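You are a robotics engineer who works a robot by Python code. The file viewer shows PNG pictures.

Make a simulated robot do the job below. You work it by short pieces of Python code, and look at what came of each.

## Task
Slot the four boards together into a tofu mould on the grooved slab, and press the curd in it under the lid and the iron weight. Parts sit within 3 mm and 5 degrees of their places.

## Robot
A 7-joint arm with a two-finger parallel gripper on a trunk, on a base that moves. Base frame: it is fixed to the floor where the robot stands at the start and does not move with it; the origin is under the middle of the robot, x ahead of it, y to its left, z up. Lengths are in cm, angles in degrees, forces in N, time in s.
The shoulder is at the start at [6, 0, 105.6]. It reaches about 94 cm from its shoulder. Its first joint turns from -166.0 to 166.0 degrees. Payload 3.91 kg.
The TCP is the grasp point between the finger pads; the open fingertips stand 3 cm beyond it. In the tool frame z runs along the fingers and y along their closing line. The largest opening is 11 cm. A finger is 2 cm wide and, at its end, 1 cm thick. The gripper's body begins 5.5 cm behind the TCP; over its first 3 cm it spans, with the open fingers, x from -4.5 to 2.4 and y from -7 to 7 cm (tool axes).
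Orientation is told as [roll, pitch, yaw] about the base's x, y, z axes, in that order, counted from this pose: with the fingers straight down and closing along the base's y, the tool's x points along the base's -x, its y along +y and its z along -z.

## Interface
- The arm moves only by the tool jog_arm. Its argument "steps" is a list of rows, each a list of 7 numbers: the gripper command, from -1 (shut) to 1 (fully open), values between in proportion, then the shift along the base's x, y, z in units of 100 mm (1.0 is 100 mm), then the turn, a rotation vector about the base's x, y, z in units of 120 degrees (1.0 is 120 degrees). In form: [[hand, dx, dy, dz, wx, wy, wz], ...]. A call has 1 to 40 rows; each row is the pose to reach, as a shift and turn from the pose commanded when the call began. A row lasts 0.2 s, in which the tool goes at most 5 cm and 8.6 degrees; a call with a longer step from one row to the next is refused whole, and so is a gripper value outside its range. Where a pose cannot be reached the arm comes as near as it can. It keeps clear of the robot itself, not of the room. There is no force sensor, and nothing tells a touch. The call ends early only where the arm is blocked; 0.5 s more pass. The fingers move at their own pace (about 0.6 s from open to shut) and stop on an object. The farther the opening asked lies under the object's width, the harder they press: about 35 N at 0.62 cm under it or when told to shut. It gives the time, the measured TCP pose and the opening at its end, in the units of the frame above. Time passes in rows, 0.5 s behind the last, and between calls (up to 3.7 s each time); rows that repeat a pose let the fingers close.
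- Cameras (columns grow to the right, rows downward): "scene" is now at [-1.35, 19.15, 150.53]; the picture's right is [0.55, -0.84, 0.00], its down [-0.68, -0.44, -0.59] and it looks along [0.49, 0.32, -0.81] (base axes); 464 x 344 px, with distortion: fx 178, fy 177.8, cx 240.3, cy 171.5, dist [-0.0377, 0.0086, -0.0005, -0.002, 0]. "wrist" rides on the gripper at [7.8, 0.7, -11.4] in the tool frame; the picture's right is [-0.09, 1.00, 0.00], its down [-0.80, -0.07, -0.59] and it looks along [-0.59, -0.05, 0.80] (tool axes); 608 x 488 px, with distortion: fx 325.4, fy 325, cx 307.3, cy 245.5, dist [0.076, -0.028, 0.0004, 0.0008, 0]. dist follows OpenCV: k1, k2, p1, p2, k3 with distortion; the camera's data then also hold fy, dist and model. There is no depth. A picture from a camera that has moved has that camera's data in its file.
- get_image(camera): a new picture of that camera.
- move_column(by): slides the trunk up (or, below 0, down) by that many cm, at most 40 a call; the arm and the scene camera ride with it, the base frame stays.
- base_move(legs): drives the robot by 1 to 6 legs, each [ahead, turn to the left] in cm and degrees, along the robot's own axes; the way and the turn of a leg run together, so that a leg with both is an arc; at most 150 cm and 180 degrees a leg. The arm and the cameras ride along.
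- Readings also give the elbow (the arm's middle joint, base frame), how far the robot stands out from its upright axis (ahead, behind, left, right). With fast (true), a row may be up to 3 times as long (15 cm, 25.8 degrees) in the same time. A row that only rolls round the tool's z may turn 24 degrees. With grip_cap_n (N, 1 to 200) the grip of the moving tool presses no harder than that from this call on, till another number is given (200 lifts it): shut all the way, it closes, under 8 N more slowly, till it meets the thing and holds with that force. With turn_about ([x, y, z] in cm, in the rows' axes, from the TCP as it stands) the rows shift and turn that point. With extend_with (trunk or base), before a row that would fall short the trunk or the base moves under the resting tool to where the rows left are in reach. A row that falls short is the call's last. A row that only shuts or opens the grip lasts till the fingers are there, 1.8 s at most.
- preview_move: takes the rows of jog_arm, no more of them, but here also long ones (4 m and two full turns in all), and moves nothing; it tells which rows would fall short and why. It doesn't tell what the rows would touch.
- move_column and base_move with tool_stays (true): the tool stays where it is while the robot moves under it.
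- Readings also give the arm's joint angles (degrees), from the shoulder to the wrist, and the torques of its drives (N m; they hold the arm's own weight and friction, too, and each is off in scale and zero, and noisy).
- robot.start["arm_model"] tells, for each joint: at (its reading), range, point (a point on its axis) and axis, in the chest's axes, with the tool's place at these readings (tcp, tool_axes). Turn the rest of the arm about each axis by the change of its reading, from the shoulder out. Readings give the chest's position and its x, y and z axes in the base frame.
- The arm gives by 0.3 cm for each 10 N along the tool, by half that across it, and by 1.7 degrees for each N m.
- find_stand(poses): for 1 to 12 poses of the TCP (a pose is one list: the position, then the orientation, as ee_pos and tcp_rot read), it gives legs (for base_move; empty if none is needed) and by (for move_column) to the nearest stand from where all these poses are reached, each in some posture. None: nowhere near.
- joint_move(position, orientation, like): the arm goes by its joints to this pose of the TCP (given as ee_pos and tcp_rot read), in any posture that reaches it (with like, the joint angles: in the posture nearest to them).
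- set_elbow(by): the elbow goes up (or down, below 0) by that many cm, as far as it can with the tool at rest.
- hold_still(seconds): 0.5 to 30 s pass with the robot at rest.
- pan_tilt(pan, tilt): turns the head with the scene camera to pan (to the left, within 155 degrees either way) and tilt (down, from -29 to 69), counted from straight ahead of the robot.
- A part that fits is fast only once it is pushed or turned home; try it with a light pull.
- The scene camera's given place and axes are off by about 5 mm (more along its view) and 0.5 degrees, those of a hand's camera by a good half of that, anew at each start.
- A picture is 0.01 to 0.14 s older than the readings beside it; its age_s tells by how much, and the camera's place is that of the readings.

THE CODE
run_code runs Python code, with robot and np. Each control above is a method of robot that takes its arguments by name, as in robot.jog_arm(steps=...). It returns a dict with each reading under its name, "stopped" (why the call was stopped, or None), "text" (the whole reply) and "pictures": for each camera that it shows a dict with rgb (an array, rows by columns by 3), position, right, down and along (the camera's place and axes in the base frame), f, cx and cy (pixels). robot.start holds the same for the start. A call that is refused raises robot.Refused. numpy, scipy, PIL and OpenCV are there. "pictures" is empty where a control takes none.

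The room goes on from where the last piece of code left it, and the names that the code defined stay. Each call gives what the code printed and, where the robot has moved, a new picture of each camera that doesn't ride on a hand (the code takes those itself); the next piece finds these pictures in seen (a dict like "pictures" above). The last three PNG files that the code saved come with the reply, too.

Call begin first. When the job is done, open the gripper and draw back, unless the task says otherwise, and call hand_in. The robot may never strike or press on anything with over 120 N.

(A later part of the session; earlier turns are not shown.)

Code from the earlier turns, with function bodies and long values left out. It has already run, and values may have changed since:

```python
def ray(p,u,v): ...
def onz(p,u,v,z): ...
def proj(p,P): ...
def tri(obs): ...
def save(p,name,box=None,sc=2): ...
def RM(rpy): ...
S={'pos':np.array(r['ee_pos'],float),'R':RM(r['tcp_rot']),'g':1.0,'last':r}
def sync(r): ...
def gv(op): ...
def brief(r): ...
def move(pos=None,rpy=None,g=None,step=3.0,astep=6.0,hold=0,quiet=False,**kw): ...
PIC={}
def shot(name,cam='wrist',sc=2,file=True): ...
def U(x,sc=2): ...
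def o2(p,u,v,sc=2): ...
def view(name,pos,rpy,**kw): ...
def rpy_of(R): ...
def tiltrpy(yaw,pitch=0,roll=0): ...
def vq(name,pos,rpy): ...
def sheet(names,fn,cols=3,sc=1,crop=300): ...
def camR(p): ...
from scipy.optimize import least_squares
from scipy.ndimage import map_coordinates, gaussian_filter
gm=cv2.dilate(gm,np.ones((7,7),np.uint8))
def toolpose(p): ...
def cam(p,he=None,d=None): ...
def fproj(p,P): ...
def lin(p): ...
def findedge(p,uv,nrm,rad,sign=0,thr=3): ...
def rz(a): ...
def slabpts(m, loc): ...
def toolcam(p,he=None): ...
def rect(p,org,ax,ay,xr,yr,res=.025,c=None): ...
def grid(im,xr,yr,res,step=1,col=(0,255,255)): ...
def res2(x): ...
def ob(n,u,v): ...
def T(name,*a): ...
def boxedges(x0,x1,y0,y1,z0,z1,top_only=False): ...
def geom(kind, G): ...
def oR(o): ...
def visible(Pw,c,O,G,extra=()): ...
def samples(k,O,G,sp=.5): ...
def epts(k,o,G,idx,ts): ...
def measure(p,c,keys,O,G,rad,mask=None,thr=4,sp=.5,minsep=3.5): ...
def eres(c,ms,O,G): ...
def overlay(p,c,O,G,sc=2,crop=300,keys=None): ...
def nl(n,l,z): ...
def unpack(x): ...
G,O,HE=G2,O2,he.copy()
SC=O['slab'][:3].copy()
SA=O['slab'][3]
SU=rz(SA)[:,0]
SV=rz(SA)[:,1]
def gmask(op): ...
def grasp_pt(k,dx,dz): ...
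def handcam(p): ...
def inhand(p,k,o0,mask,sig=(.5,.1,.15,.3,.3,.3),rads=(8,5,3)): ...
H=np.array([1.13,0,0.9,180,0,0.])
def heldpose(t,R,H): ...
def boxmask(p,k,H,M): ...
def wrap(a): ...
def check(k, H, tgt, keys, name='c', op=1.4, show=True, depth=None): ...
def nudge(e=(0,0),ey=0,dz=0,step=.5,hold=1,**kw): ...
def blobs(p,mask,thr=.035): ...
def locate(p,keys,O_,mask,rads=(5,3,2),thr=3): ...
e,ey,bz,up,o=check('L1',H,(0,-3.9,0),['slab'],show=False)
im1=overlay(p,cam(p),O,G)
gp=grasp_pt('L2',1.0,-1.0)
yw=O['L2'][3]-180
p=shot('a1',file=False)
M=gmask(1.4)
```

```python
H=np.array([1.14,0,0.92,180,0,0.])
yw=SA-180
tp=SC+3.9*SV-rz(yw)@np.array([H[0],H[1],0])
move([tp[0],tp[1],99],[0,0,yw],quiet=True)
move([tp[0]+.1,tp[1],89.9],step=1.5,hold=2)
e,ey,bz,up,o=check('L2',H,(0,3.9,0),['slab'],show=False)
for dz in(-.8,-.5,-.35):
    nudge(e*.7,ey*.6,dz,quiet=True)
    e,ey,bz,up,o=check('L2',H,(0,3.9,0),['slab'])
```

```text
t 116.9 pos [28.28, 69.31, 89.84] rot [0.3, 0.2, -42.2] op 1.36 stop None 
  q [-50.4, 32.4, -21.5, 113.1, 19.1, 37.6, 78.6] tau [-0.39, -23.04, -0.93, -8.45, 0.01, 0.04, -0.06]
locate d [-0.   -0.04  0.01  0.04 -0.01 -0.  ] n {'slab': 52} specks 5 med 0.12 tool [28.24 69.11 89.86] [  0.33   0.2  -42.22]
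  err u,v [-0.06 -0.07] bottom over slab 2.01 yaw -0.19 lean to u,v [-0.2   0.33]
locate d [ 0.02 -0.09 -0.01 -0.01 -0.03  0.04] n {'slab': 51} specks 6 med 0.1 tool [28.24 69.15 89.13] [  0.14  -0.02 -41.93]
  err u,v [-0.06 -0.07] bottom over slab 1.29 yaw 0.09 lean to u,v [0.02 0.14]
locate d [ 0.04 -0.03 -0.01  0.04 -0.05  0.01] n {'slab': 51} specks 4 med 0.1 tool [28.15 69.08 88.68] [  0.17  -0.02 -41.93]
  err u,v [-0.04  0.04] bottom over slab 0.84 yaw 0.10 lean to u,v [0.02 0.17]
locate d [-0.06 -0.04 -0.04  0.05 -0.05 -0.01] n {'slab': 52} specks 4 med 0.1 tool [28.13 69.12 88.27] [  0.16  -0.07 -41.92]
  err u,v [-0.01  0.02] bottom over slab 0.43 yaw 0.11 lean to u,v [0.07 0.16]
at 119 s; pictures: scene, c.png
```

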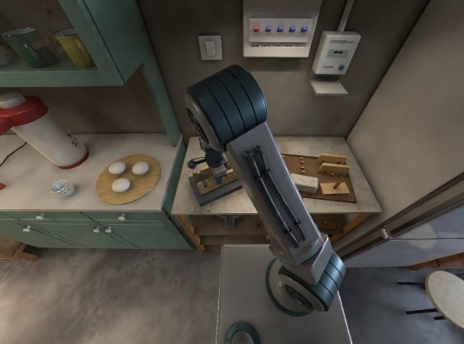

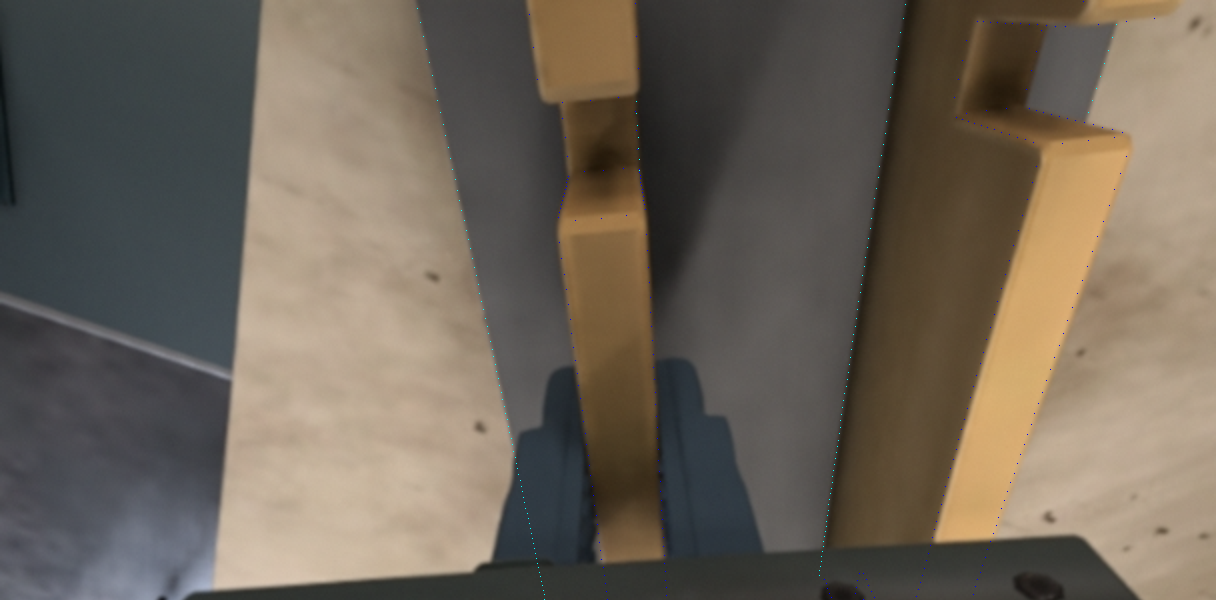

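```python
for dz in(-.7,-.45,-.35):
    b0=bz;nudge((0,0),0,dz,step=.2)
    e,ey,bz,up,o=check('L2',H,(0,3.9,0),['slab'],show=False)
    if b0-bz<-dz-.2: print('held up');break
```

```text
t 119.9 pos [28.01, 69.17, 87.71] rot [0.1, 0.0, -41.9] op 1.36 stop None 
  q [-49.5, 34.8, -20.2, 113.6, 20.2, 34.8, 77.6] tau [-0.07, -24.26, -1.04, -7.32, 0.01, -0.02, -0.03]
locate d [ 0.08 -0.   -0.1   0.01 -0.07  0.06] n {'slab': 51} specks 2 med 0.09 tool [28.08 69.11 87.62] [  0.18  -0.06 -41.9 ]
  err u,v [0.02 0.06] bottom over slab -0.22 yaw 0.12 lean to u,v [0.06 0.18]
t 120.8 pos [28.24, 69.2, 87.06] rot [0.1, 0.0, -41.9] op 1.36 stop None 
  q [-49.2, 35.4, -19.9, 113.7, 20.5, 34.2, 77.3] tau [0.47, -23.3, -0.51, -7.36, -0.02, -0.02, -0.04]
locate d [-0.02 -0.07  0.03  0.02  0.   -0.05] n {'slab': 50} specks 2 med 0.13 tool [28.15 69.06 87.17] [  0.07  -0.03 -41.97]
  err u,v [-0.06  0.06] bottom over slab -0.68 yaw 0.06 lean to u,v [0.03 0.07]
t 121.5 pos [28.14, 69.16, 87.02] rot [0.0, 0.0, -42.0] op 1.36 stop None 
  q [-49.2, 35.7, -19.8, 113.5, 20.6, 34.0, 77.3] tau [-0.66, -21.03, -0.82, -6.56, -0.12, -0.02, 0.12]
locate d [ 0.01 -0.03 -0.01  0.02 -0.02  0.04] n {'slab': 50} specks 1 med 0.11 tool [28.14 69.09 86.96] [  0.11  -0.07 -41.95]
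  err u,v [-0.03  0.04] bottom over slab -0.88 yaw 0.07 lean to u,v [0.07 0.11]
at 122 s; pictures: scene
```

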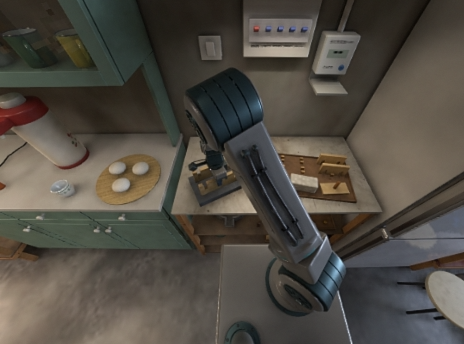

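```python
nudge(dz=.15,quiet=True)
move(g=gv(4),hold=2,quiet=True)
O['L2']=np.r_[o[:3],SA,0,0]
nudge(dz=5,step=1.2,quiet=True);nudge(dz=8,step=2.5,quiet=True)
q=SC+1.5*SV
move([q[0],q[1],100],[0,0,SA-90],g=1,hold=2)
p=shot('m1',file=False);cam(p);locate(p,['slab'],O,gm)
q=SC-4*SU
move([q[0],q[1],100],[0,0,SA-90],g=1,hold=2)
p=shot('m2',file=False);cam(p);locate(p,['slab'],O,gm)
def fitobj(k,pics,masks,free=(0,1,2,3,4),sig=(.3,.3,.3,1,1,1),rads=(4,3,2),thr=3):
    o0=O[k].copy();o=o0.copy();free=list(free);sig=np.array(sig,float)
    for rad in rads:
        O_=dict(O);O_[k]=o;cs=[cam(p) for p in pics]
        ms=[measure(p,c,[k],O_,G,rad,M,thr=thr,sp=.3) for p,c,M in zip(pics,cs,masks)]
        def f(x):
            o_=o0.copy();o_[free]=x
            return np.r_[np.concatenate([eres(c,m_,{k:o_},G) for c,m_ in zip(cs,ms)])/.7,(x-o0[free])/sig[free]]
        so=least_squares(f,o[free],loss='cauchy',f_scale=1.5);o=o0.copy();o[free]=so.x
    l=o[:3]-SC;print(k,o,'u,v,h',np.array([l@SU,l@SV,l[2]]),'n',len(so.fun),'med %.2f'%np.median(np.abs(so.fun)))
    return o
for k in('L1','L2'): O[k]=fitobj(k,[PIC['m1'],PIC['m2']],[gm,gm],sig=(.1,.1,.05,.3,.3,.3))
save(np.vstack([overlay(PIC[n],cam(PIC[n]),O,G) for n in('m1','m2')]),'a.png',sc=1)
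```

```text
t 129.5 pos [30.67, 70.12, 100.0] rot [-0.1, -0.1, 48.3] op 11.03 stop None 
  q [-37.5, 23.7, -7.3, 104.1, 3.6, 52.3, 0.0] tau [-0.7, -21.66, 0.48, -9.57, -0.02, -0.03, -0.02]
locate d [ 0.02 -0.02 -0.02  0.01  0.03 -0.03] n {'slab': 167} specks 11 med 0.32 tool [ 30.68  70.16 100.03] [-0.02 -0.11 48.24]
t 130.5 pos [34.67, 68.75, 100.0] rot [0.0, -0.1, 48.1] op 11.03 stop None 
  q [-33.0, 25.6, -7.8, 101.0, 4.2, 53.6, -5.0] tau [-0.61, -23.24, 0.41, -9.41, 0.0, -0.11, 0.04]
locate d [ 0.03 -0.11  0.08 -0.    0.05  0.07] n {'slab': 132} specks 11 med 0.23 tool [ 34.69  68.6  100.09] [ 0.06 -0.1  48.18]
L1 [ 34.23  74.32  87.86 137.99   0.24   0.  ] u,v,h [ 0.1  -4.01  6.86] n 322 med 0.30
L2 [ 28.99  68.39  87.86 138.04   0.01   0.  ] u,v,h [0.02 3.91 6.86] n 402 med 0.20
at 130 s; pictures: scene, a.png
```

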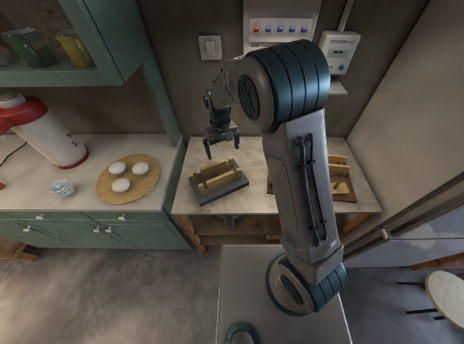

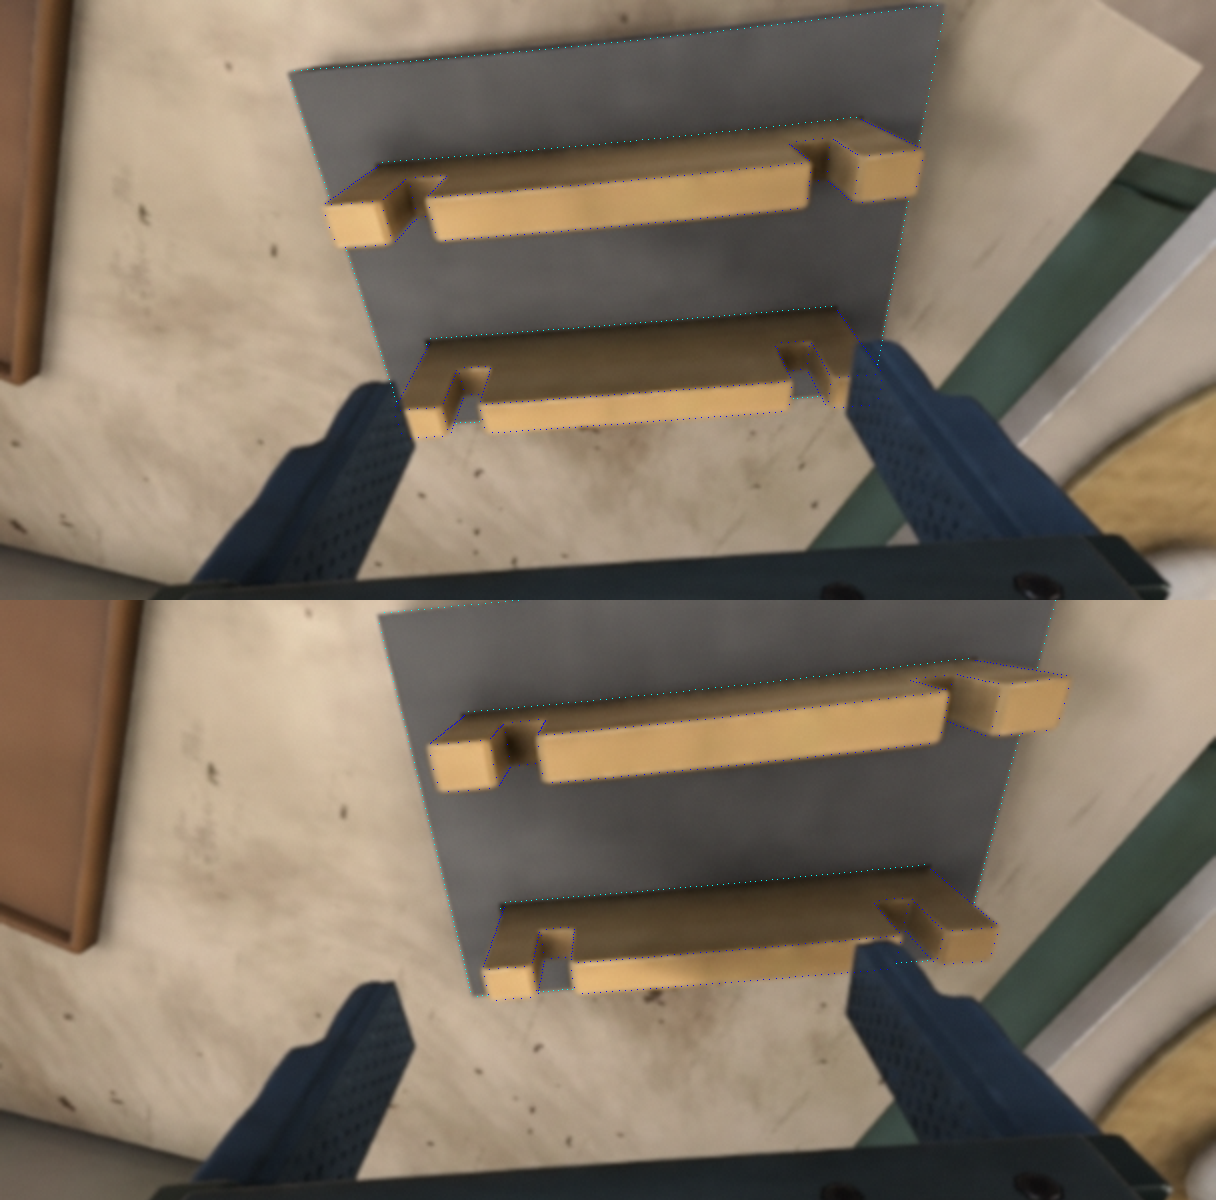

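```python
gp=grasp_pt('S1',0,-1.0);yw=O['S1'][3]-180;print(gp,yw)
move([gp[0],gp[1],100],[0,0,yw],g=gv(4),quiet=True)
move([gp[0],gp[1],90.5],hold=2)
p=shot('a1',file=False);cam(p);M=gmask(4)
t,R=locate(p,['S1','S2','lid'],O,M)
save(overlay(p,cam(p),O,G),'a.png',sc=1)
```

```text
[55.64 19.8  84.52] -77.59688276847861
t 136.4 pos [55.56, 20.04, 90.54] rot [0.1, -0.1, -77.6] op 3.99 stop None 
  q [7.9, 47.0, -36.6, 90.6, 32.9, 53.4, 41.4] tau [-0.13, -27.73, -3.94, -8.21, -0.07, -0.11, -0.02]
locate d [-0.02 -0.13 -0.01 -0.08  0.01  0.02] n {'S1': 71, 'S2': 87, 'lid': 50} specks 0 med 0.22 tool [55.43 19.88 90.47] [  0.07  -0.12 -77.61]
at 136 s; pictures: scene, a.png
```

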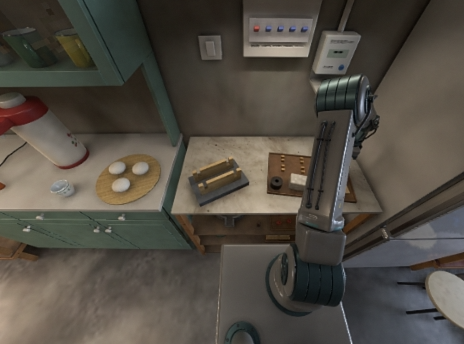

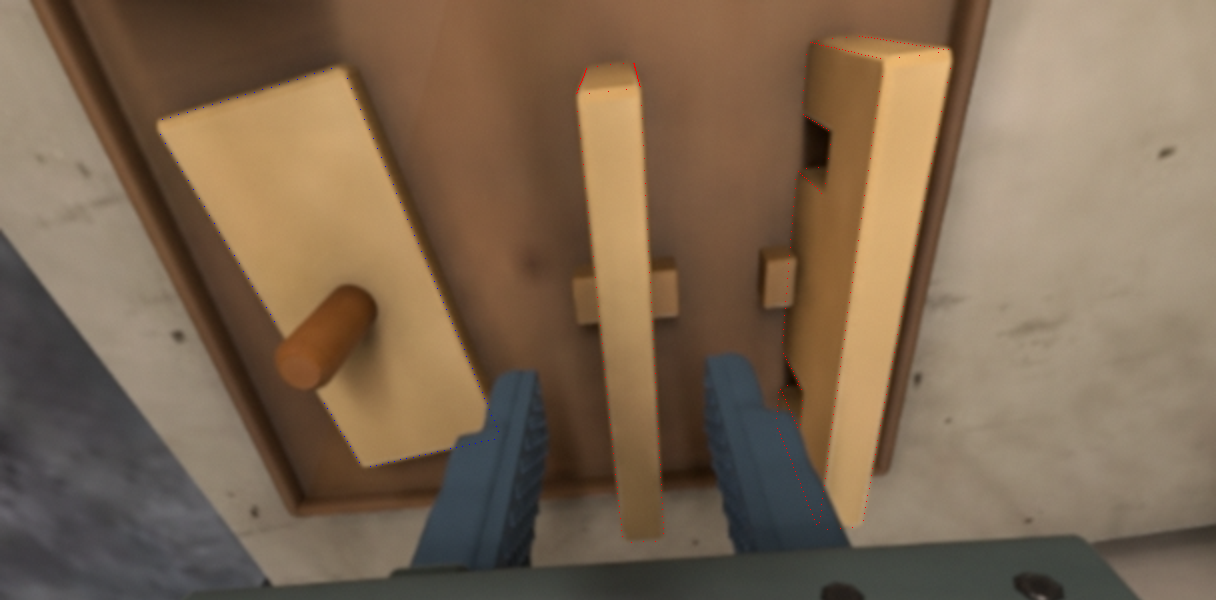

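```python
def pick_short(k,t):
    gp=grasp_pt(k,0,-1.0);c=S['pos'].copy();c[:2]+=(gp-t)[:2]*.9;c[2]=gp[2]
    move(c,step=1.5,hold=1)
    move(g=-1,hold=3)
    shot('a2',file=False)
    nudge(dz=2.7,step=.7,quiet=True,hold=0)
    move([c[0],c[1],99],step=2,hold=1)
    p=shot('a4',file=False);M=gmask(1.4)
    H=inhand(p,k,np.array([0,0,.95,180,0,0]),M,sig=(.5,.1,.1,.3,.1,.3))
    save(np.hstack([overlay(PIC[n],handcam(p),{k:H},G,sc=3)[:,690:1200] for n in('a2','a4')]),'a.png',sc=1)
    return H
H=pick_short('S1',t)
```

```text
t 137.6 pos [55.72, 19.7, 84.61] rot [0.1, -0.1, -77.6] op 3.99 stop None 
  q [10.5, 52.6, -33.2, 90.4, 35.8, 47.9, 39.3] tau [-0.66, -28.88, -3.38, -7.7, 0.03, -0.11, -0.09]
t 138.8 pos [55.76, 19.72, 84.65] rot [0.1, -0.1, -77.6] op 1.32 stop None 
  q [10.5, 52.5, -33.2, 90.3, 35.8, 48.0, 39.4] tau [-0.15, -28.92, -4.03, -8.27, 0.01, -0.08, -0.05]
t 141.8 pos [55.88, 19.77, 99.05] rot [0.1, -0.1, -77.6] op 1.32 stop None 
  q [6.9, 40.8, -39.2, 86.1, 27.7, 62.9, 45.3] tau [0.15, -25.78, -3.24, -10.47, 0.03, -0.02, -0.06]
inhand [ -0.29   0.     0.77 180.13   0.13  -0.23] 102 0.16105721091079428
at 142 s; pictures: scene, a.png
```

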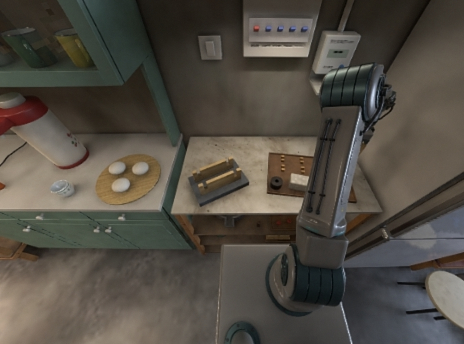

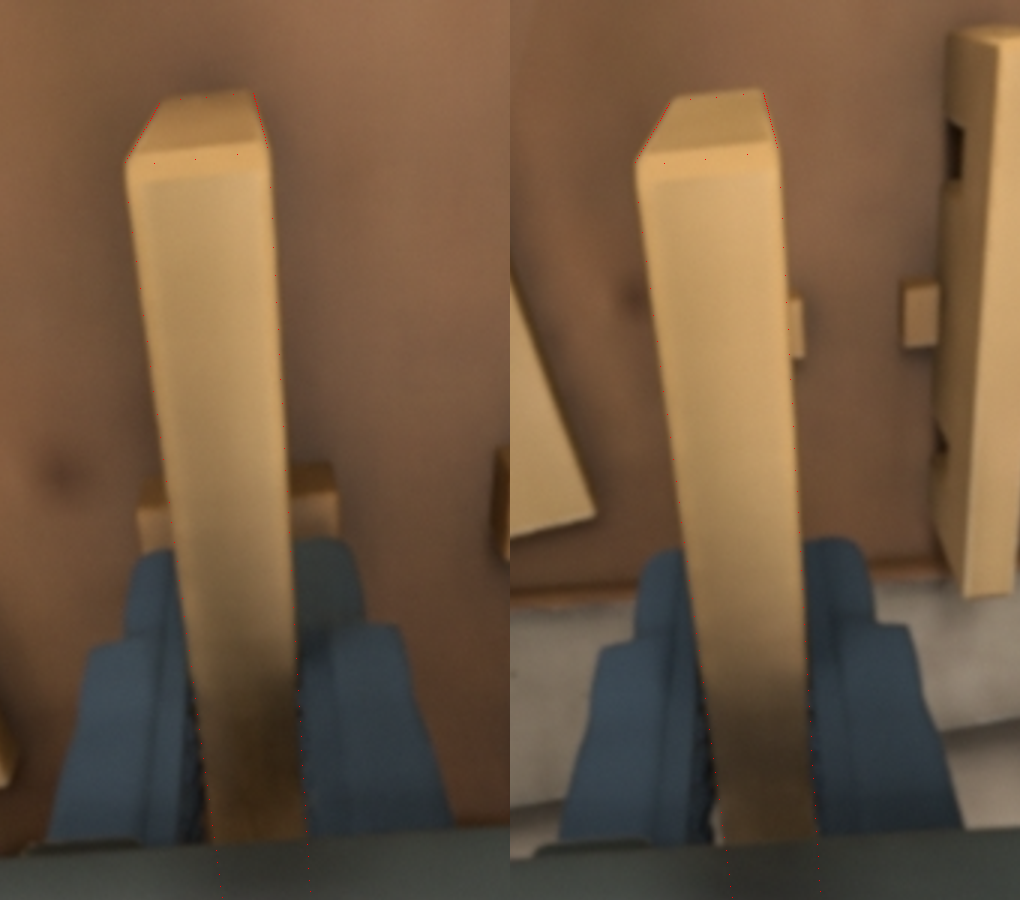

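```python
def profile(p,c,o,z,x0,x1):
    xs=np.arange(x0,x1,.01);g=p['rgb'].astype(float).mean(2);pr=0
    for y in(-.3,-.15,0,.15,.3):
        uv=fproj(c,np.c_[xs,0*xs+y,0*xs+z]@oR(o).T+o[:3]);pr=pr+map_coordinates(g,[uv[:,1],uv[:,0]],order=3)/5
    d=np.gradient(gaussian_filter(pr,2),.01)
    return [(round(float(xs[i]),2),int(d[i])) for i in range(1,len(d)-1) if abs(d[i])>abs(d[i-1]) and abs(d[i])>=abs(d[i+1]) and abs(d[i])>25]
p=PIC['a1'];c=cam(p)
print('a1 top',profile(p,c,O['S1'],-.2,5.6,7.5),'bottom',profile(p,c,O['S1'],-6.86,5.6,7.5),'far',profile(p,c,O['S1'],0,-7.5,-5.5))
p=PIC['a4'];c=handcam(p);o0=np.array([0,0,.9,180,0,0.])
print('a4 top',profile(p,c,o0,-.2,5.6,7.5),'bottom',profile(p,c,o0,-6.86,5.6,7.5))
def faceview(n,k,side,res=.015):
    o=O[k];R=oR(o);xr=(-7.5,7.5);yr=(-1,7.5)
    return grid(rect(PIC[n],o[:3]+R[:,1]*side*.7,R[:,0],-R[:,2],xr,yr,res),xr,yr,res)
save(np.vstack([np.hstack([faceview('t4','S1',1),faceview('t3','S1',1)]),np.hstack([faceview('t2','S2',1),faceview('a1','S2',1)])]),'a.png',sc=.95)
```

```text
a1 top [(6.52, -416), (6.74, -97), (6.94, -174), (7.05, 31), (7.13, 37)] bottom [(5.91, -319), (6.21, -78), (6.38, -78), (6.49, -146), (6.77, 33)] far [(-7.31, 228), (-6.36, -91)]
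a4 top [(5.91, 32), (6.6, 77), (6.82, -426), (7.0, -25), (7.24, -439)] bottom [(5.79, 27), (6.17, -324), (6.29, 30), (6.84, -364)]
at 142 s; pictures: a.png
```

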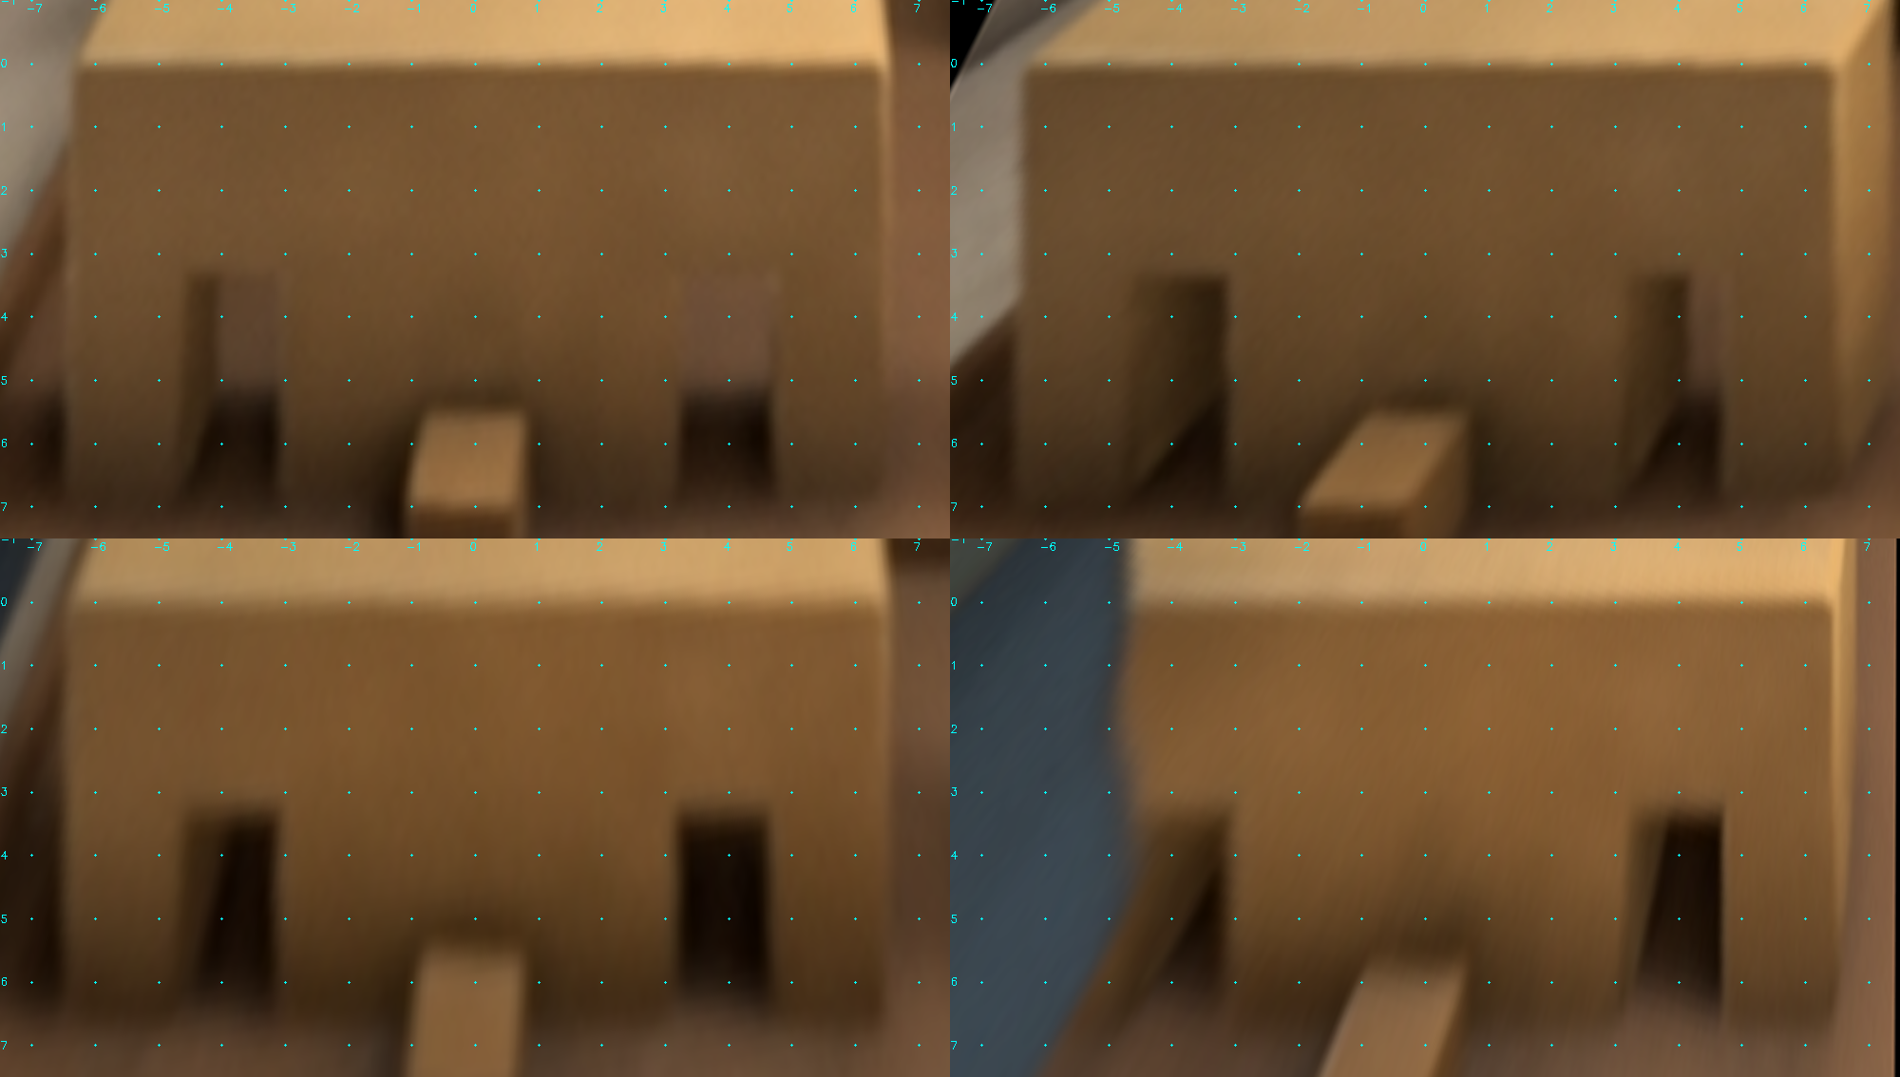

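```python
H=np.array([-.33,0,0.9,180,0,0.])
tgt=(7.26,-0.04,90.3)
def hover_short(k,H,tgt):
    yw=SA+tgt[2]-180
    tp=SC+tgt[0]*SU+tgt[1]*SV-rz(yw)@np.array([H[0],H[1],0])
    move([tp[0],tp[1],100],[0,0,yw],quiet=True)
    move([tp[0],tp[1],95.6],step=1.5,hold=2)
    e,ey,bz,up,o=check(k,H,tgt,['slab','L1','L2'],show=False)
    for dz in(-.7,-.45,-.3):
        nudge(e*.7,ey*.6,dz,quiet=True)
        e,ey,bz,up,o=check(k,H,tgt,['slab','L1','L2'])
    return e,ey,bz,up,o
e,ey,bz,up,o=hover_short('S1',H,tgt)
```

```text
t 147.7 pos [26.48, 76.46, 95.8] rot [0.3, -0.1, 48.2] op 1.32 stop None 
  q [-43.2, 30.6, -4.8, 100.7, 3.6, 48.7, 8.1] tau [-0.66, -25.06, 0.35, -9.17, 0.01, -0.08, -0.04]
locate d [-0.   -0.03 -0.08 -0.16 -0.09  0.04] n {'slab': 115, 'L1': 61, 'L2': 79} specks 4 med 0.25 tool [26.47 76.37 95.67] [ 0.1   0.01 48.28]
  err u,v [-0.03  0.03] bottom over slab 8.71 yaw 0.01 lean to u,v [-0.1  -0.01]
locate d [-0.07  0.08  0.03 -0.16 -0.09  0.06] n {'slab': 108, 'L1': 57, 'L2': 76} specks 4 med 0.25 tool [26.45 76.49 94.97] [ 0.1  -0.01 48.28]
  err u,v [ 0.07 -0.04] bottom over slab 8.02 yaw 0.01 lean to u,v [-0.1   0.01]
locate d [-0.04  0.04  0.03 -0.13 -0.11  0.02] n {'slab': 112, 'L1': 57, 'L2': 76} specks 4 med 0.23 tool [26.48 76.49 94.55] [ 0.09  0.07 48.31]
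  err u,v [ 0.05 -0.05] bottom over slab 7.60 yaw 0.04 lean to u,v [-0.09 -0.07]
locate d [-0.08 -0.   -0.02 -0.16 -0.09  0.09] n {'slab': 115, 'L1': 56, 'L2': 76} specks 4 med 0.27 tool [26.51 76.4  94.2 ] [ 0.06  0.   48.28]
  err u,v [-0.03 -0.01] bottom over slab 7.24 yaw 0.01 lean to u,v [-0.06 -0.  ]
at 150 s; pictures: scene, c.png
```

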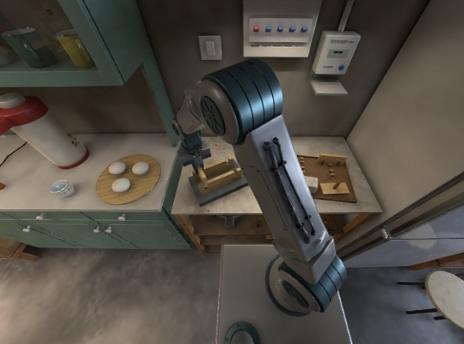

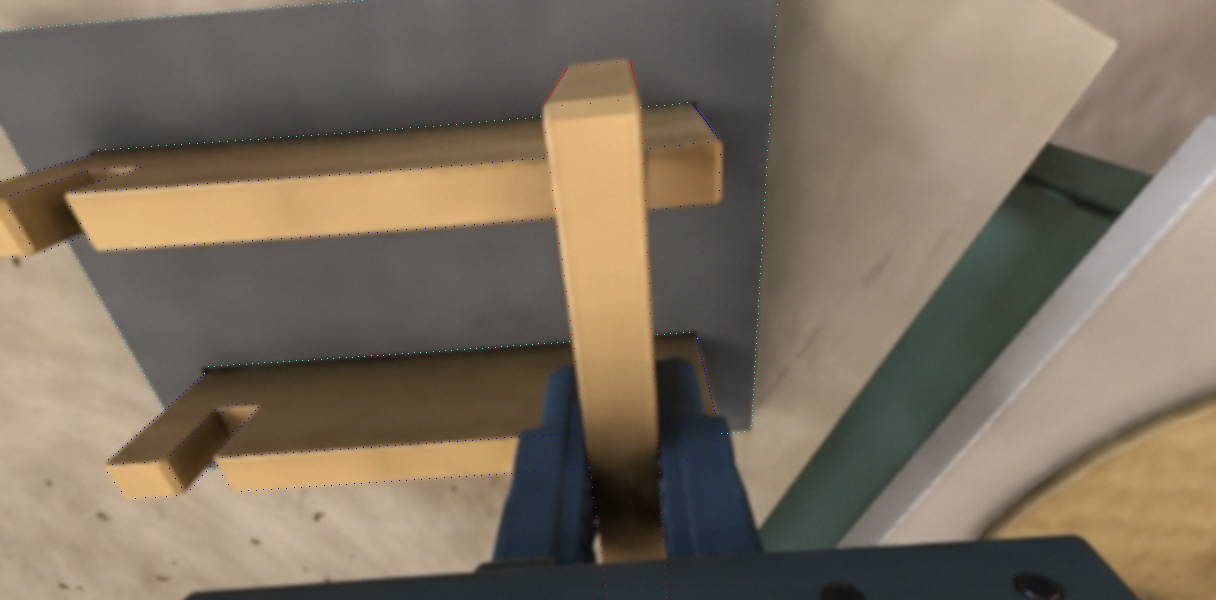

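```python
def descend(k,H,tgt,dzs,gain=.6,keys=('slab','L1','L2'),op=1.4):
    global e,ey,bz,up,o
    for dz in dzs:
        b0=bz;r=nudge(e*gain,ey*gain*.8 if abs(ey)>.2 else 0,dz,step=.35,quiet=True)
        e,ey,bz,up,o=check(k,H,tgt,list(keys),op=op);print('  tau',r['joint torques'])
        if b0-bz<-dz-.22: print('held up');return False
    return True
descend('S1',H,tgt,[-.8,-1.2,-.9,-.5])
```

```text
locate d [-0.11 -0.02 -0.1  -0.17 -0.13  0.04] n {'slab': 113, 'L1': 53, 'L2': 72} specks 3 med 0.27 tool [26.45 76.44 93.34] [ 0.04  0.01 48.24]
  err u,v [ 0.03 -0.  ] bottom over slab 6.39 yaw -0.03 lean to u,v [-0.04 -0.01]
  tau [0.16, -25.1, 0.7, -9.93, 0.03, -0.05, -0.09]
locate d [-0.01  0.06  0.04 -0.22 -0.16  0.16] n {'slab': 106, 'L1': 52, 'L2': 69} specks 3 med 0.24 tool [26.45 76.37 92.1 ] [ 0.05  0.07 48.38]
  err u,v [-0.02  0.05] bottom over slab 5.15 yaw 0.11 lean to u,v [-0.05 -0.07]
  tau [-0.41, -25.6, 0.38, -8.81, -0.01, -0.05, 0.03]
locate d [-0.01  0.04 -0.01 -0.16 -0.13  0.03] n {'slab': 103, 'L1': 55, 'L2': 63} specks 1 med 0.29 tool [26.4  76.41 91.24] [ 0.04 -0.08 48.26]
  err u,v [0.04 0.04] bottom over slab 4.29 yaw -0.01 lean to u,v [-0.04  0.08]
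  tau [-0.37, -25.52, 0.69, -8.79, 0.01, -0.11, 0.0]
locate d [-0.05  0.05 -0.03 -0.1  -0.25 -0.02] n {'slab': 106, 'L1': 54, 'L2': 60} specks 1 med 0.32 tool [26.41 76.34 90.77] [ 0.07 -0.06 48.26]
  err u,v [0.   0.09] bottom over slab 3.82 yaw -0.01 lean to u,v [-0.07  0.06]
  tau [-0.69, -24.79, 0.5, -9.15, 0.04, -0.12, 0.01]
at 154 s; pictures: scene, c.png
```

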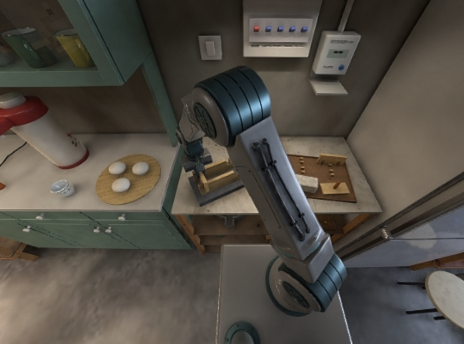

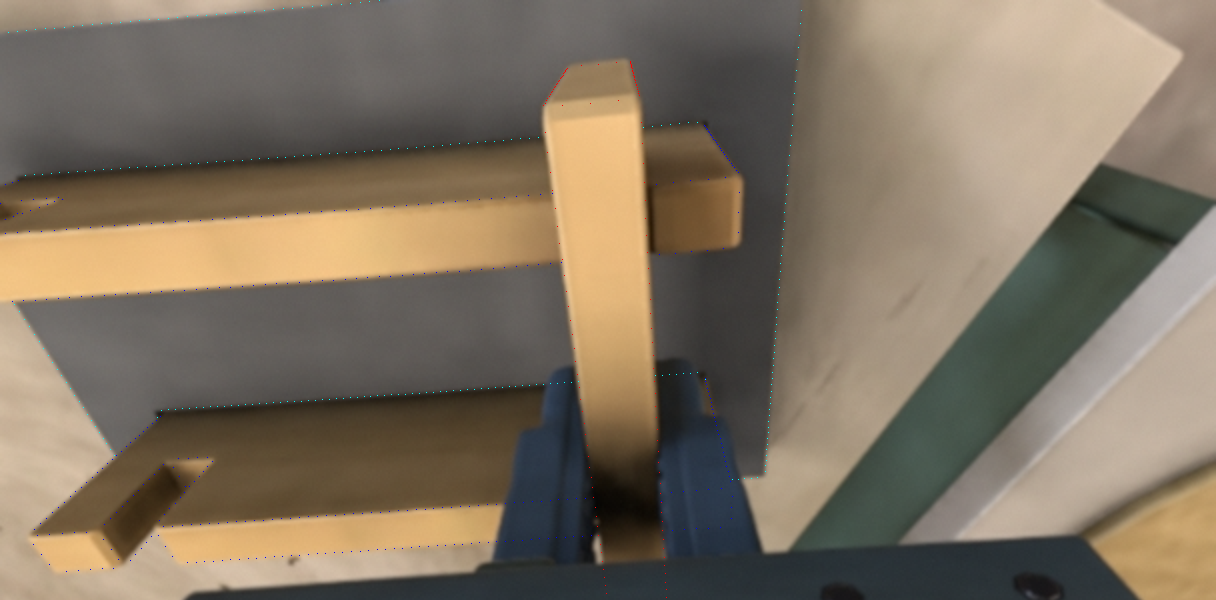

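```python
descend('S1',H,tgt,[-.3,-.5,-.6,-1,-1])
```

```text
locate d [-0.09  0.06 -0.07 -0.15 -0.13  0.02] n {'slab': 101, 'L1': 54, 'L2': 57} specks 1 med 0.31 tool [26.51 76.43 90.44] [ 0.03  0.01 48.25]
  err u,v [-0.02 -0.03] bottom over slab 3.48 yaw -0.02 lean to u,v [-0.03 -0.01]
  tau [-0.17, -25.26, 0.41, -9.46, 0.0, -0.17, -0.09]
locate d [-0.19 -0.01 -0.05  0.41 -0.67  0.22] n {'slab': 98, 'L1': 46, 'L2': 56} specks 0 med 0.54 tool [26.4  76.38 89.9 ] [-0.02 -0.79 48.39]
  err u,v [ 0.02 -0.01] bottom over slab 2.94 yaw 0.12 lean to u,v [0.01 0.79]
  tau [-0.45, -25.71, 0.48, -8.85, 0.0, -0.17, 0.04]
locate d [-0.24 -0.02 -0.07  0.53 -0.96  0.12] n {'slab': 94, 'L1': 42, 'L2': 55} specks 0 med 0.67 tool [26.39 76.39 89.29] [-0.12 -1.08 48.38]
  err u,v [ 0.03 -0.03] bottom over slab 2.34 yaw 0.11 lean to u,v [0.11 1.08]
  tau [0.2, -25.31, 0.52, -9.13, 0.05, -0.05, -0.06]
locate d [-0.13  0.06 -0.15 -0.16 -0.52  0.15] n {'slab': 90, 'L1': 23, 'L2': 53} specks 0 med 0.39 tool [26.46 76.45 88.26] [-0.25 -0.22 48.33]
  err u,v [ 0.01 -0.04] bottom over slab 1.30 yaw 0.06 lean to u,v [0.25 0.22]
  tau [-0.54, -26.71, 0.53, -9.02, -0.04, -0.09, -0.03]
locate d [-0.13  0.05 -0.03 -0.08 -0.64  0.05] n {'slab': 79, 'L1': 18, 'L2': 52} specks 0 med 0.43 tool [26.48 76.44 87.28] [-0.32 -0.35 48.25]
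  err u,v [-0.03 -0.06] bottom over slab 0.33 yaw -0.02 lean to u,v [0.31 0.36]
  tau [0.2, -26.39, -0.04, -8.03, -0.05, -0.09, -0.03]
at 157 s; pictures: scene, c.png
```

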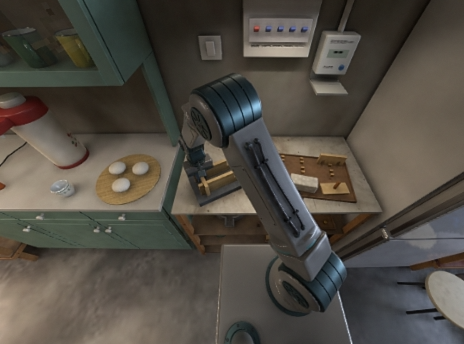

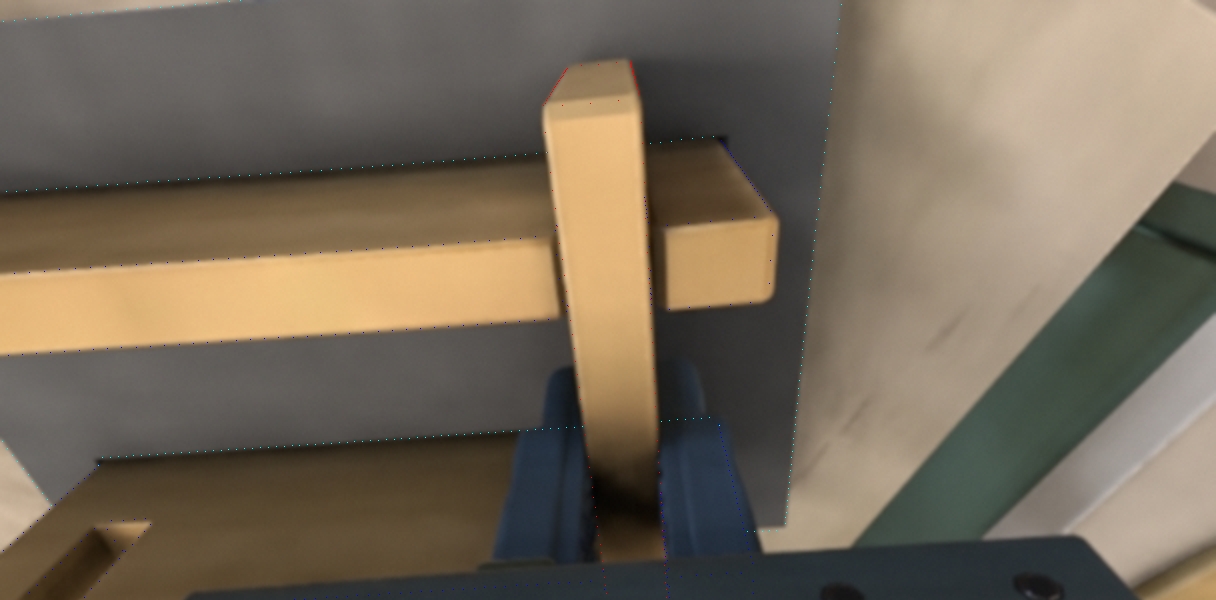

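```python
descend('S1',H,tgt,[-.3,-.25],gain=0,keys=('slab',)); brief(S['last']); print(S['pos'])
```

```text
locate d [ 0.    0.03 -0.03 -0.03  0.   -0.02] n {'slab': 76} specks 0 med 0.17 tool [26.61 76.38 87.08] [ 0.25  0.01 48.2 ]
  err u,v [-0.1  -0.07] bottom over slab 0.12 yaw -0.07 lean to u,v [-0.25 -0.01]
  tau [-0.28, -25.87, 0.62, -8.76, -0.02, -0.16, -0.05]
locate d [ 0.01  0.03 -0.06 -0.03  0.    0.  ] n {'slab': 79} specks 0 med 0.19 tool [26.64 76.37 86.99] [ 0.31 -0.03 48.16]
  err u,v [-0.12 -0.08] bottom over slab 0.04 yaw -0.11 lean to u,v [-0.31  0.03]
  tau [0.24, -23.7, -0.3, -6.57, -0.09, 0.05, -0.12]
t 158.7 pos [26.66, 76.37, 86.97] rot [0.4, 0.0, 48.1] op 1.32 stop None 
  q [-43.4, 39.3, -5.3, 102.7, 5.9, 38.2, 6.1] tau [0.24, -23.7, -0.3, -6.57, -0.09, 0.05, -0.12]
[26.54 76.35 86.8 ]
at 159 s; pictures: scene, c.png
```

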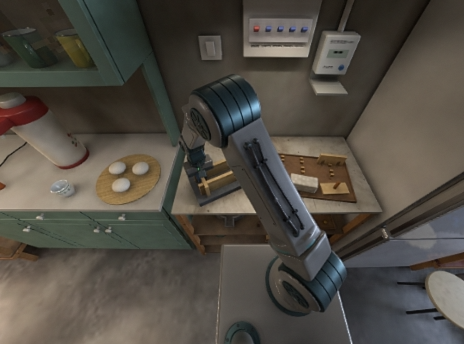

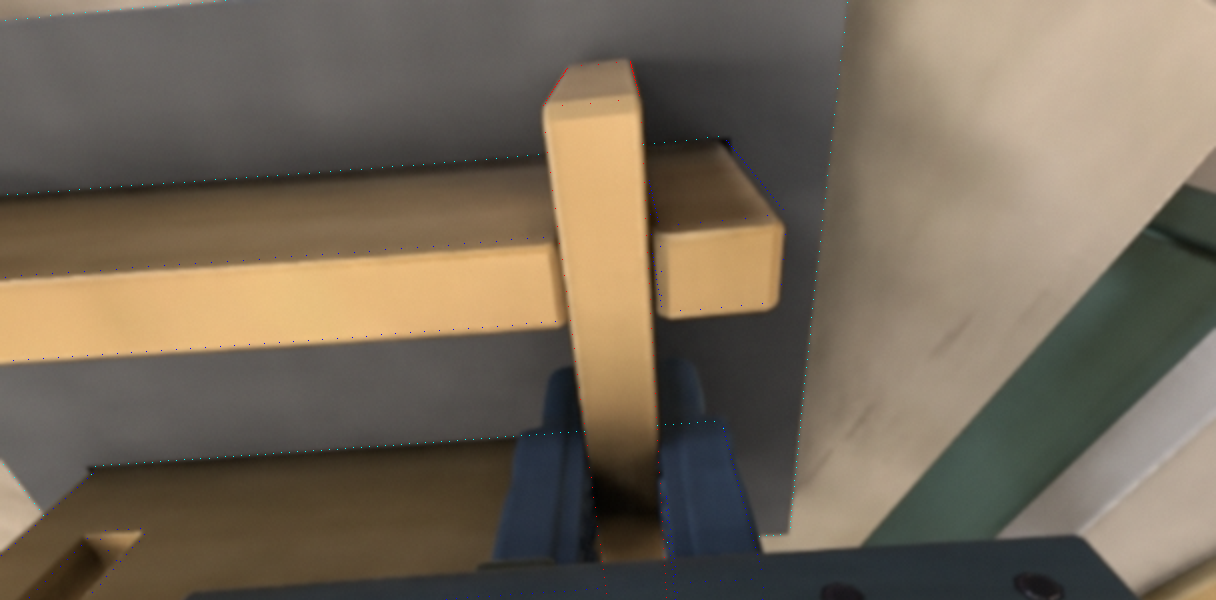

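```python
nudge(dz=.15,quiet=True)
move(g=gv(4),hold=2,quiet=True)
O['S1']=np.r_[o[:2],87.86,o[3],0,0]
nudge(dz=5,step=1.2,quiet=True);nudge(dz=8,step=2.5,quiet=True)
q=SC+1.5*SV-2*SU
move([q[0],q[1],100],[0,0,SA-90],g=1,hold=2)
p=shot('m3',file=False);cam(p);locate(p,['slab'],O,gm)
for k in('L1','L2','S1'): O[k]=fitobj(k,[p],[gm],sig=(.1,.1,.03,.3,.3,.3))
im1=overlay(p,cam(p),O,G)
gp=grasp_pt('S2',0,-1.0);yw=O['S2'][3]-180;print(gp,yw)
move([gp[0],gp[1],100],[0,0,yw],g=gv(4),quiet=True)
move([gp[0],gp[1],90.5],hold=2)
p=shot('a1',file=False);cam(p);M=gmask(4)
t,R=locate(p,['S2','lid'],O,M)
c=cam(p);print('a1 top',profile(p,c,O['S2'],-.2,5.6,7.5),'bottom',profile(p,c,O['S2'],-6.86,5.6,7.5),'far',profile(p,c,O['S2'],0,-7.5,-5.5))
save(np.vstack([im1,overlay(p,cam(p),O,G)]),'a.png',sc=1)
```

```text
t 164.3 pos [32.05, 68.85, 100.17] rot [0.0, -0.3, 48.3] op 10.98 stop None 
  q [-35.2, 23.5, -7.3, 104.4, 3.9, 52.2, -2.6] tau [-0.89, -20.88, 0.08, -10.86, -0.07, 0.11, 0.01]
locate d [-0.    0.02 -0.13 -0.01  0.19  0.05] n {'slab': 155} specks 11 med 0.28 tool [ 32.03  68.83 100.08] [ 0.2  -0.09 48.33]
L1 [ 34.3   74.26  87.87 138.09   0.33   0.  ] u,v,h [-0.01 -4.01  6.87] n 153 med 0.28
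L2 [ 29.08  68.39  87.86 137.76  -0.03   0.  ] u,v,h [-0.06  3.84  6.86] n 177 med 0.18
S1 [  26.26   76.11   87.86 -131.81    0.01    0.  ] u,v,h [ 7.21 -0.    6.86] n 99 med 0.25
[61.99 21.21 84.5 ] -77.58473272065218
t 170.2 pos [62.06, 21.25, 90.61] rot [-0.1, 0.0, -77.3] op 4.05 stop None 
  q [10.0, 54.9, -35.8, 73.5, 32.8, 61.8, 47.6] tau [-0.3, -31.04, -3.67, -8.82, 0.0, -0.15, -0.03]
locate d [ 0.02 -0.06 -0.01 -0.   -0.1   0.09] n {'S2': 74, 'lid': 52} specks 0 med 0.2 tool [62.03 21.12 90.58] [ -0.04  -0.05 -77.3 ]
a1 top [(6.53, -404), (6.73, -98), (6.89, -213), (7.02, 38), (7.1, 45), (7.17, 29)] bottom [(6.02, -303), (6.29, -79), (6.52, -162), (6.67, 29), (6.76, 39), (6.87, 28)] far [(-7.47, 38)]
at 170 s; pictures: scene, a.png
```

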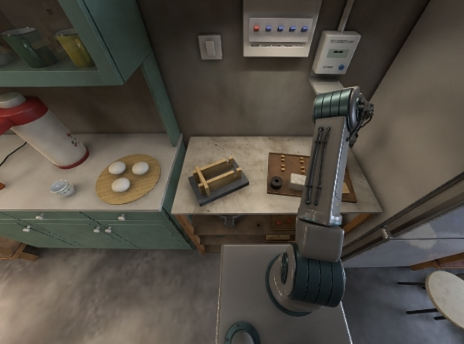

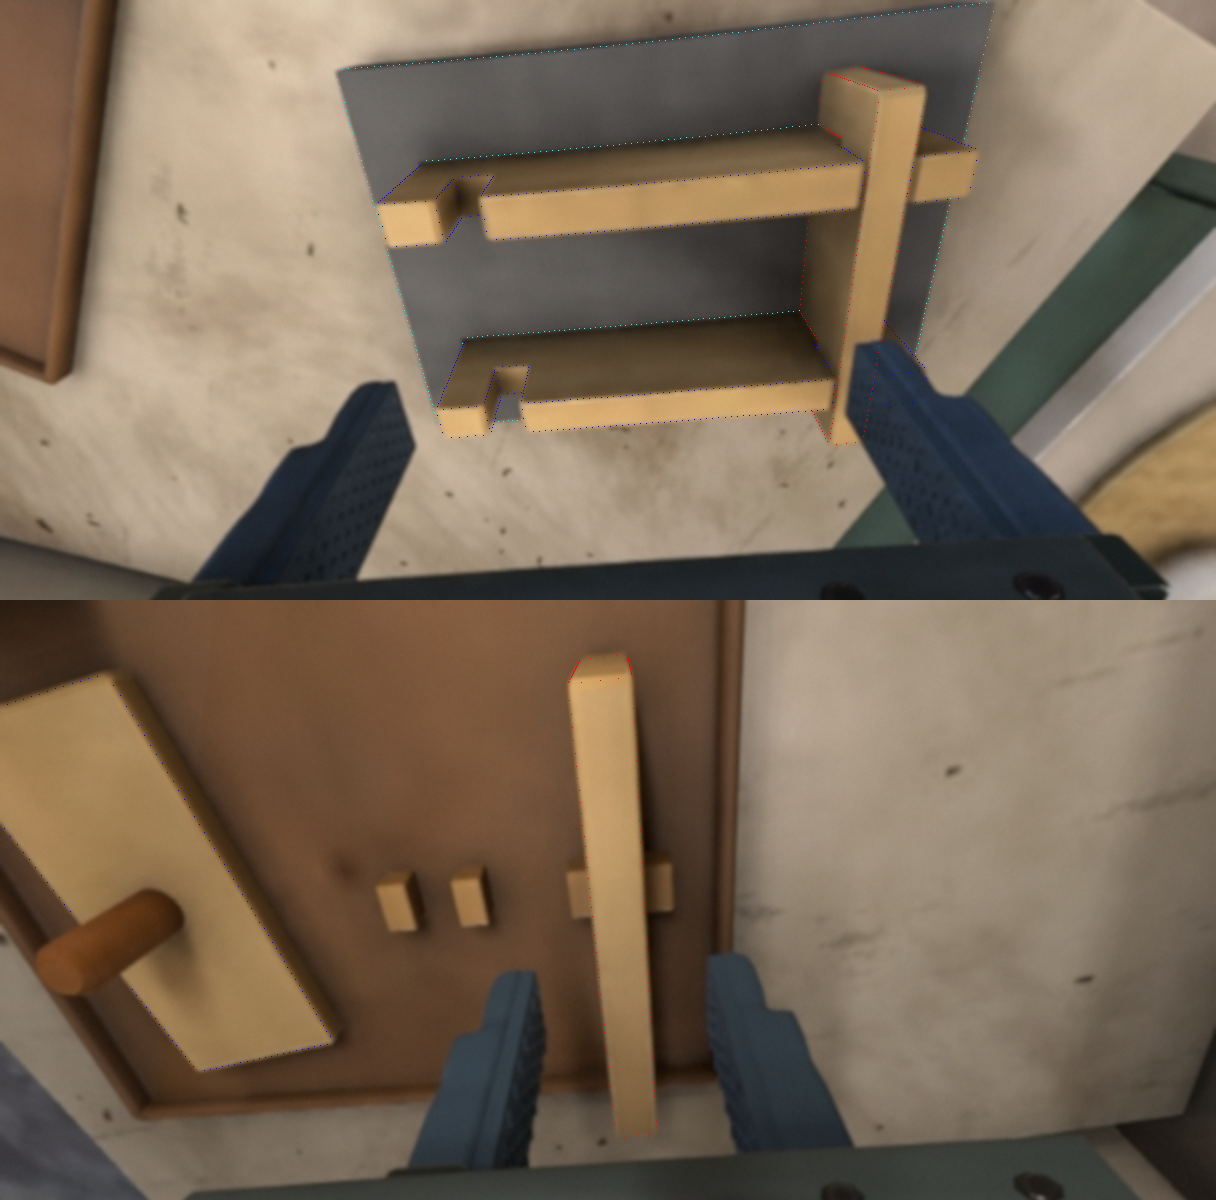

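```python
H=pick_short('S2',t)
p=PIC['a4'];c=handcam(p);o0=np.array([0,0,.9,180,0,0.])
print('a4 top',profile(p,c,o0,-.2,5.6,7.5),'bottom',profile(p,c,o0,-6.86,5.6,7.5))
```

```text
t 171.6 pos [62.0, 21.2, 84.59] rot [-0.1, 0.0, -77.3] op 4.05 stop None 
  q [11.0, 59.4, -33.3, 74.6, 34.7, 56.1, 46.4] tau [-0.56, -31.62, -3.96, -8.37, 0.0, -0.2, -0.03]
t 172.8 pos [62.02, 21.21, 84.57] rot [-0.1, 0.0, -77.3] op 1.31 stop None 
  q [11.0, 59.5, -33.3, 74.6, 34.7, 56.1, 46.4] tau [-0.14, -31.35, -4.1, -8.57, 0.03, -0.03, -0.03]
t 175.7 pos [62.02, 21.14, 99.24] rot [-0.1, 0.0, -77.3] op 1.31 stop None 
  q [9.2, 49.5, -38.6, 69.5, 30.1, 70.9, 49.6] tau [0.14, -29.09, -3.93, -10.64, -0.05, 0.0, 0.04]
inhand [ -0.01  -0.     0.72 179.95   0.01   0.23] 105 0.2570059926244654
a4 top [(6.29, 45), (6.4, -25), (6.53, -472), (6.73, -29), (7.06, -440)] bottom [(5.69, -337), (6.54, -424)]
at 176 s; pictures: scene, a.png
```

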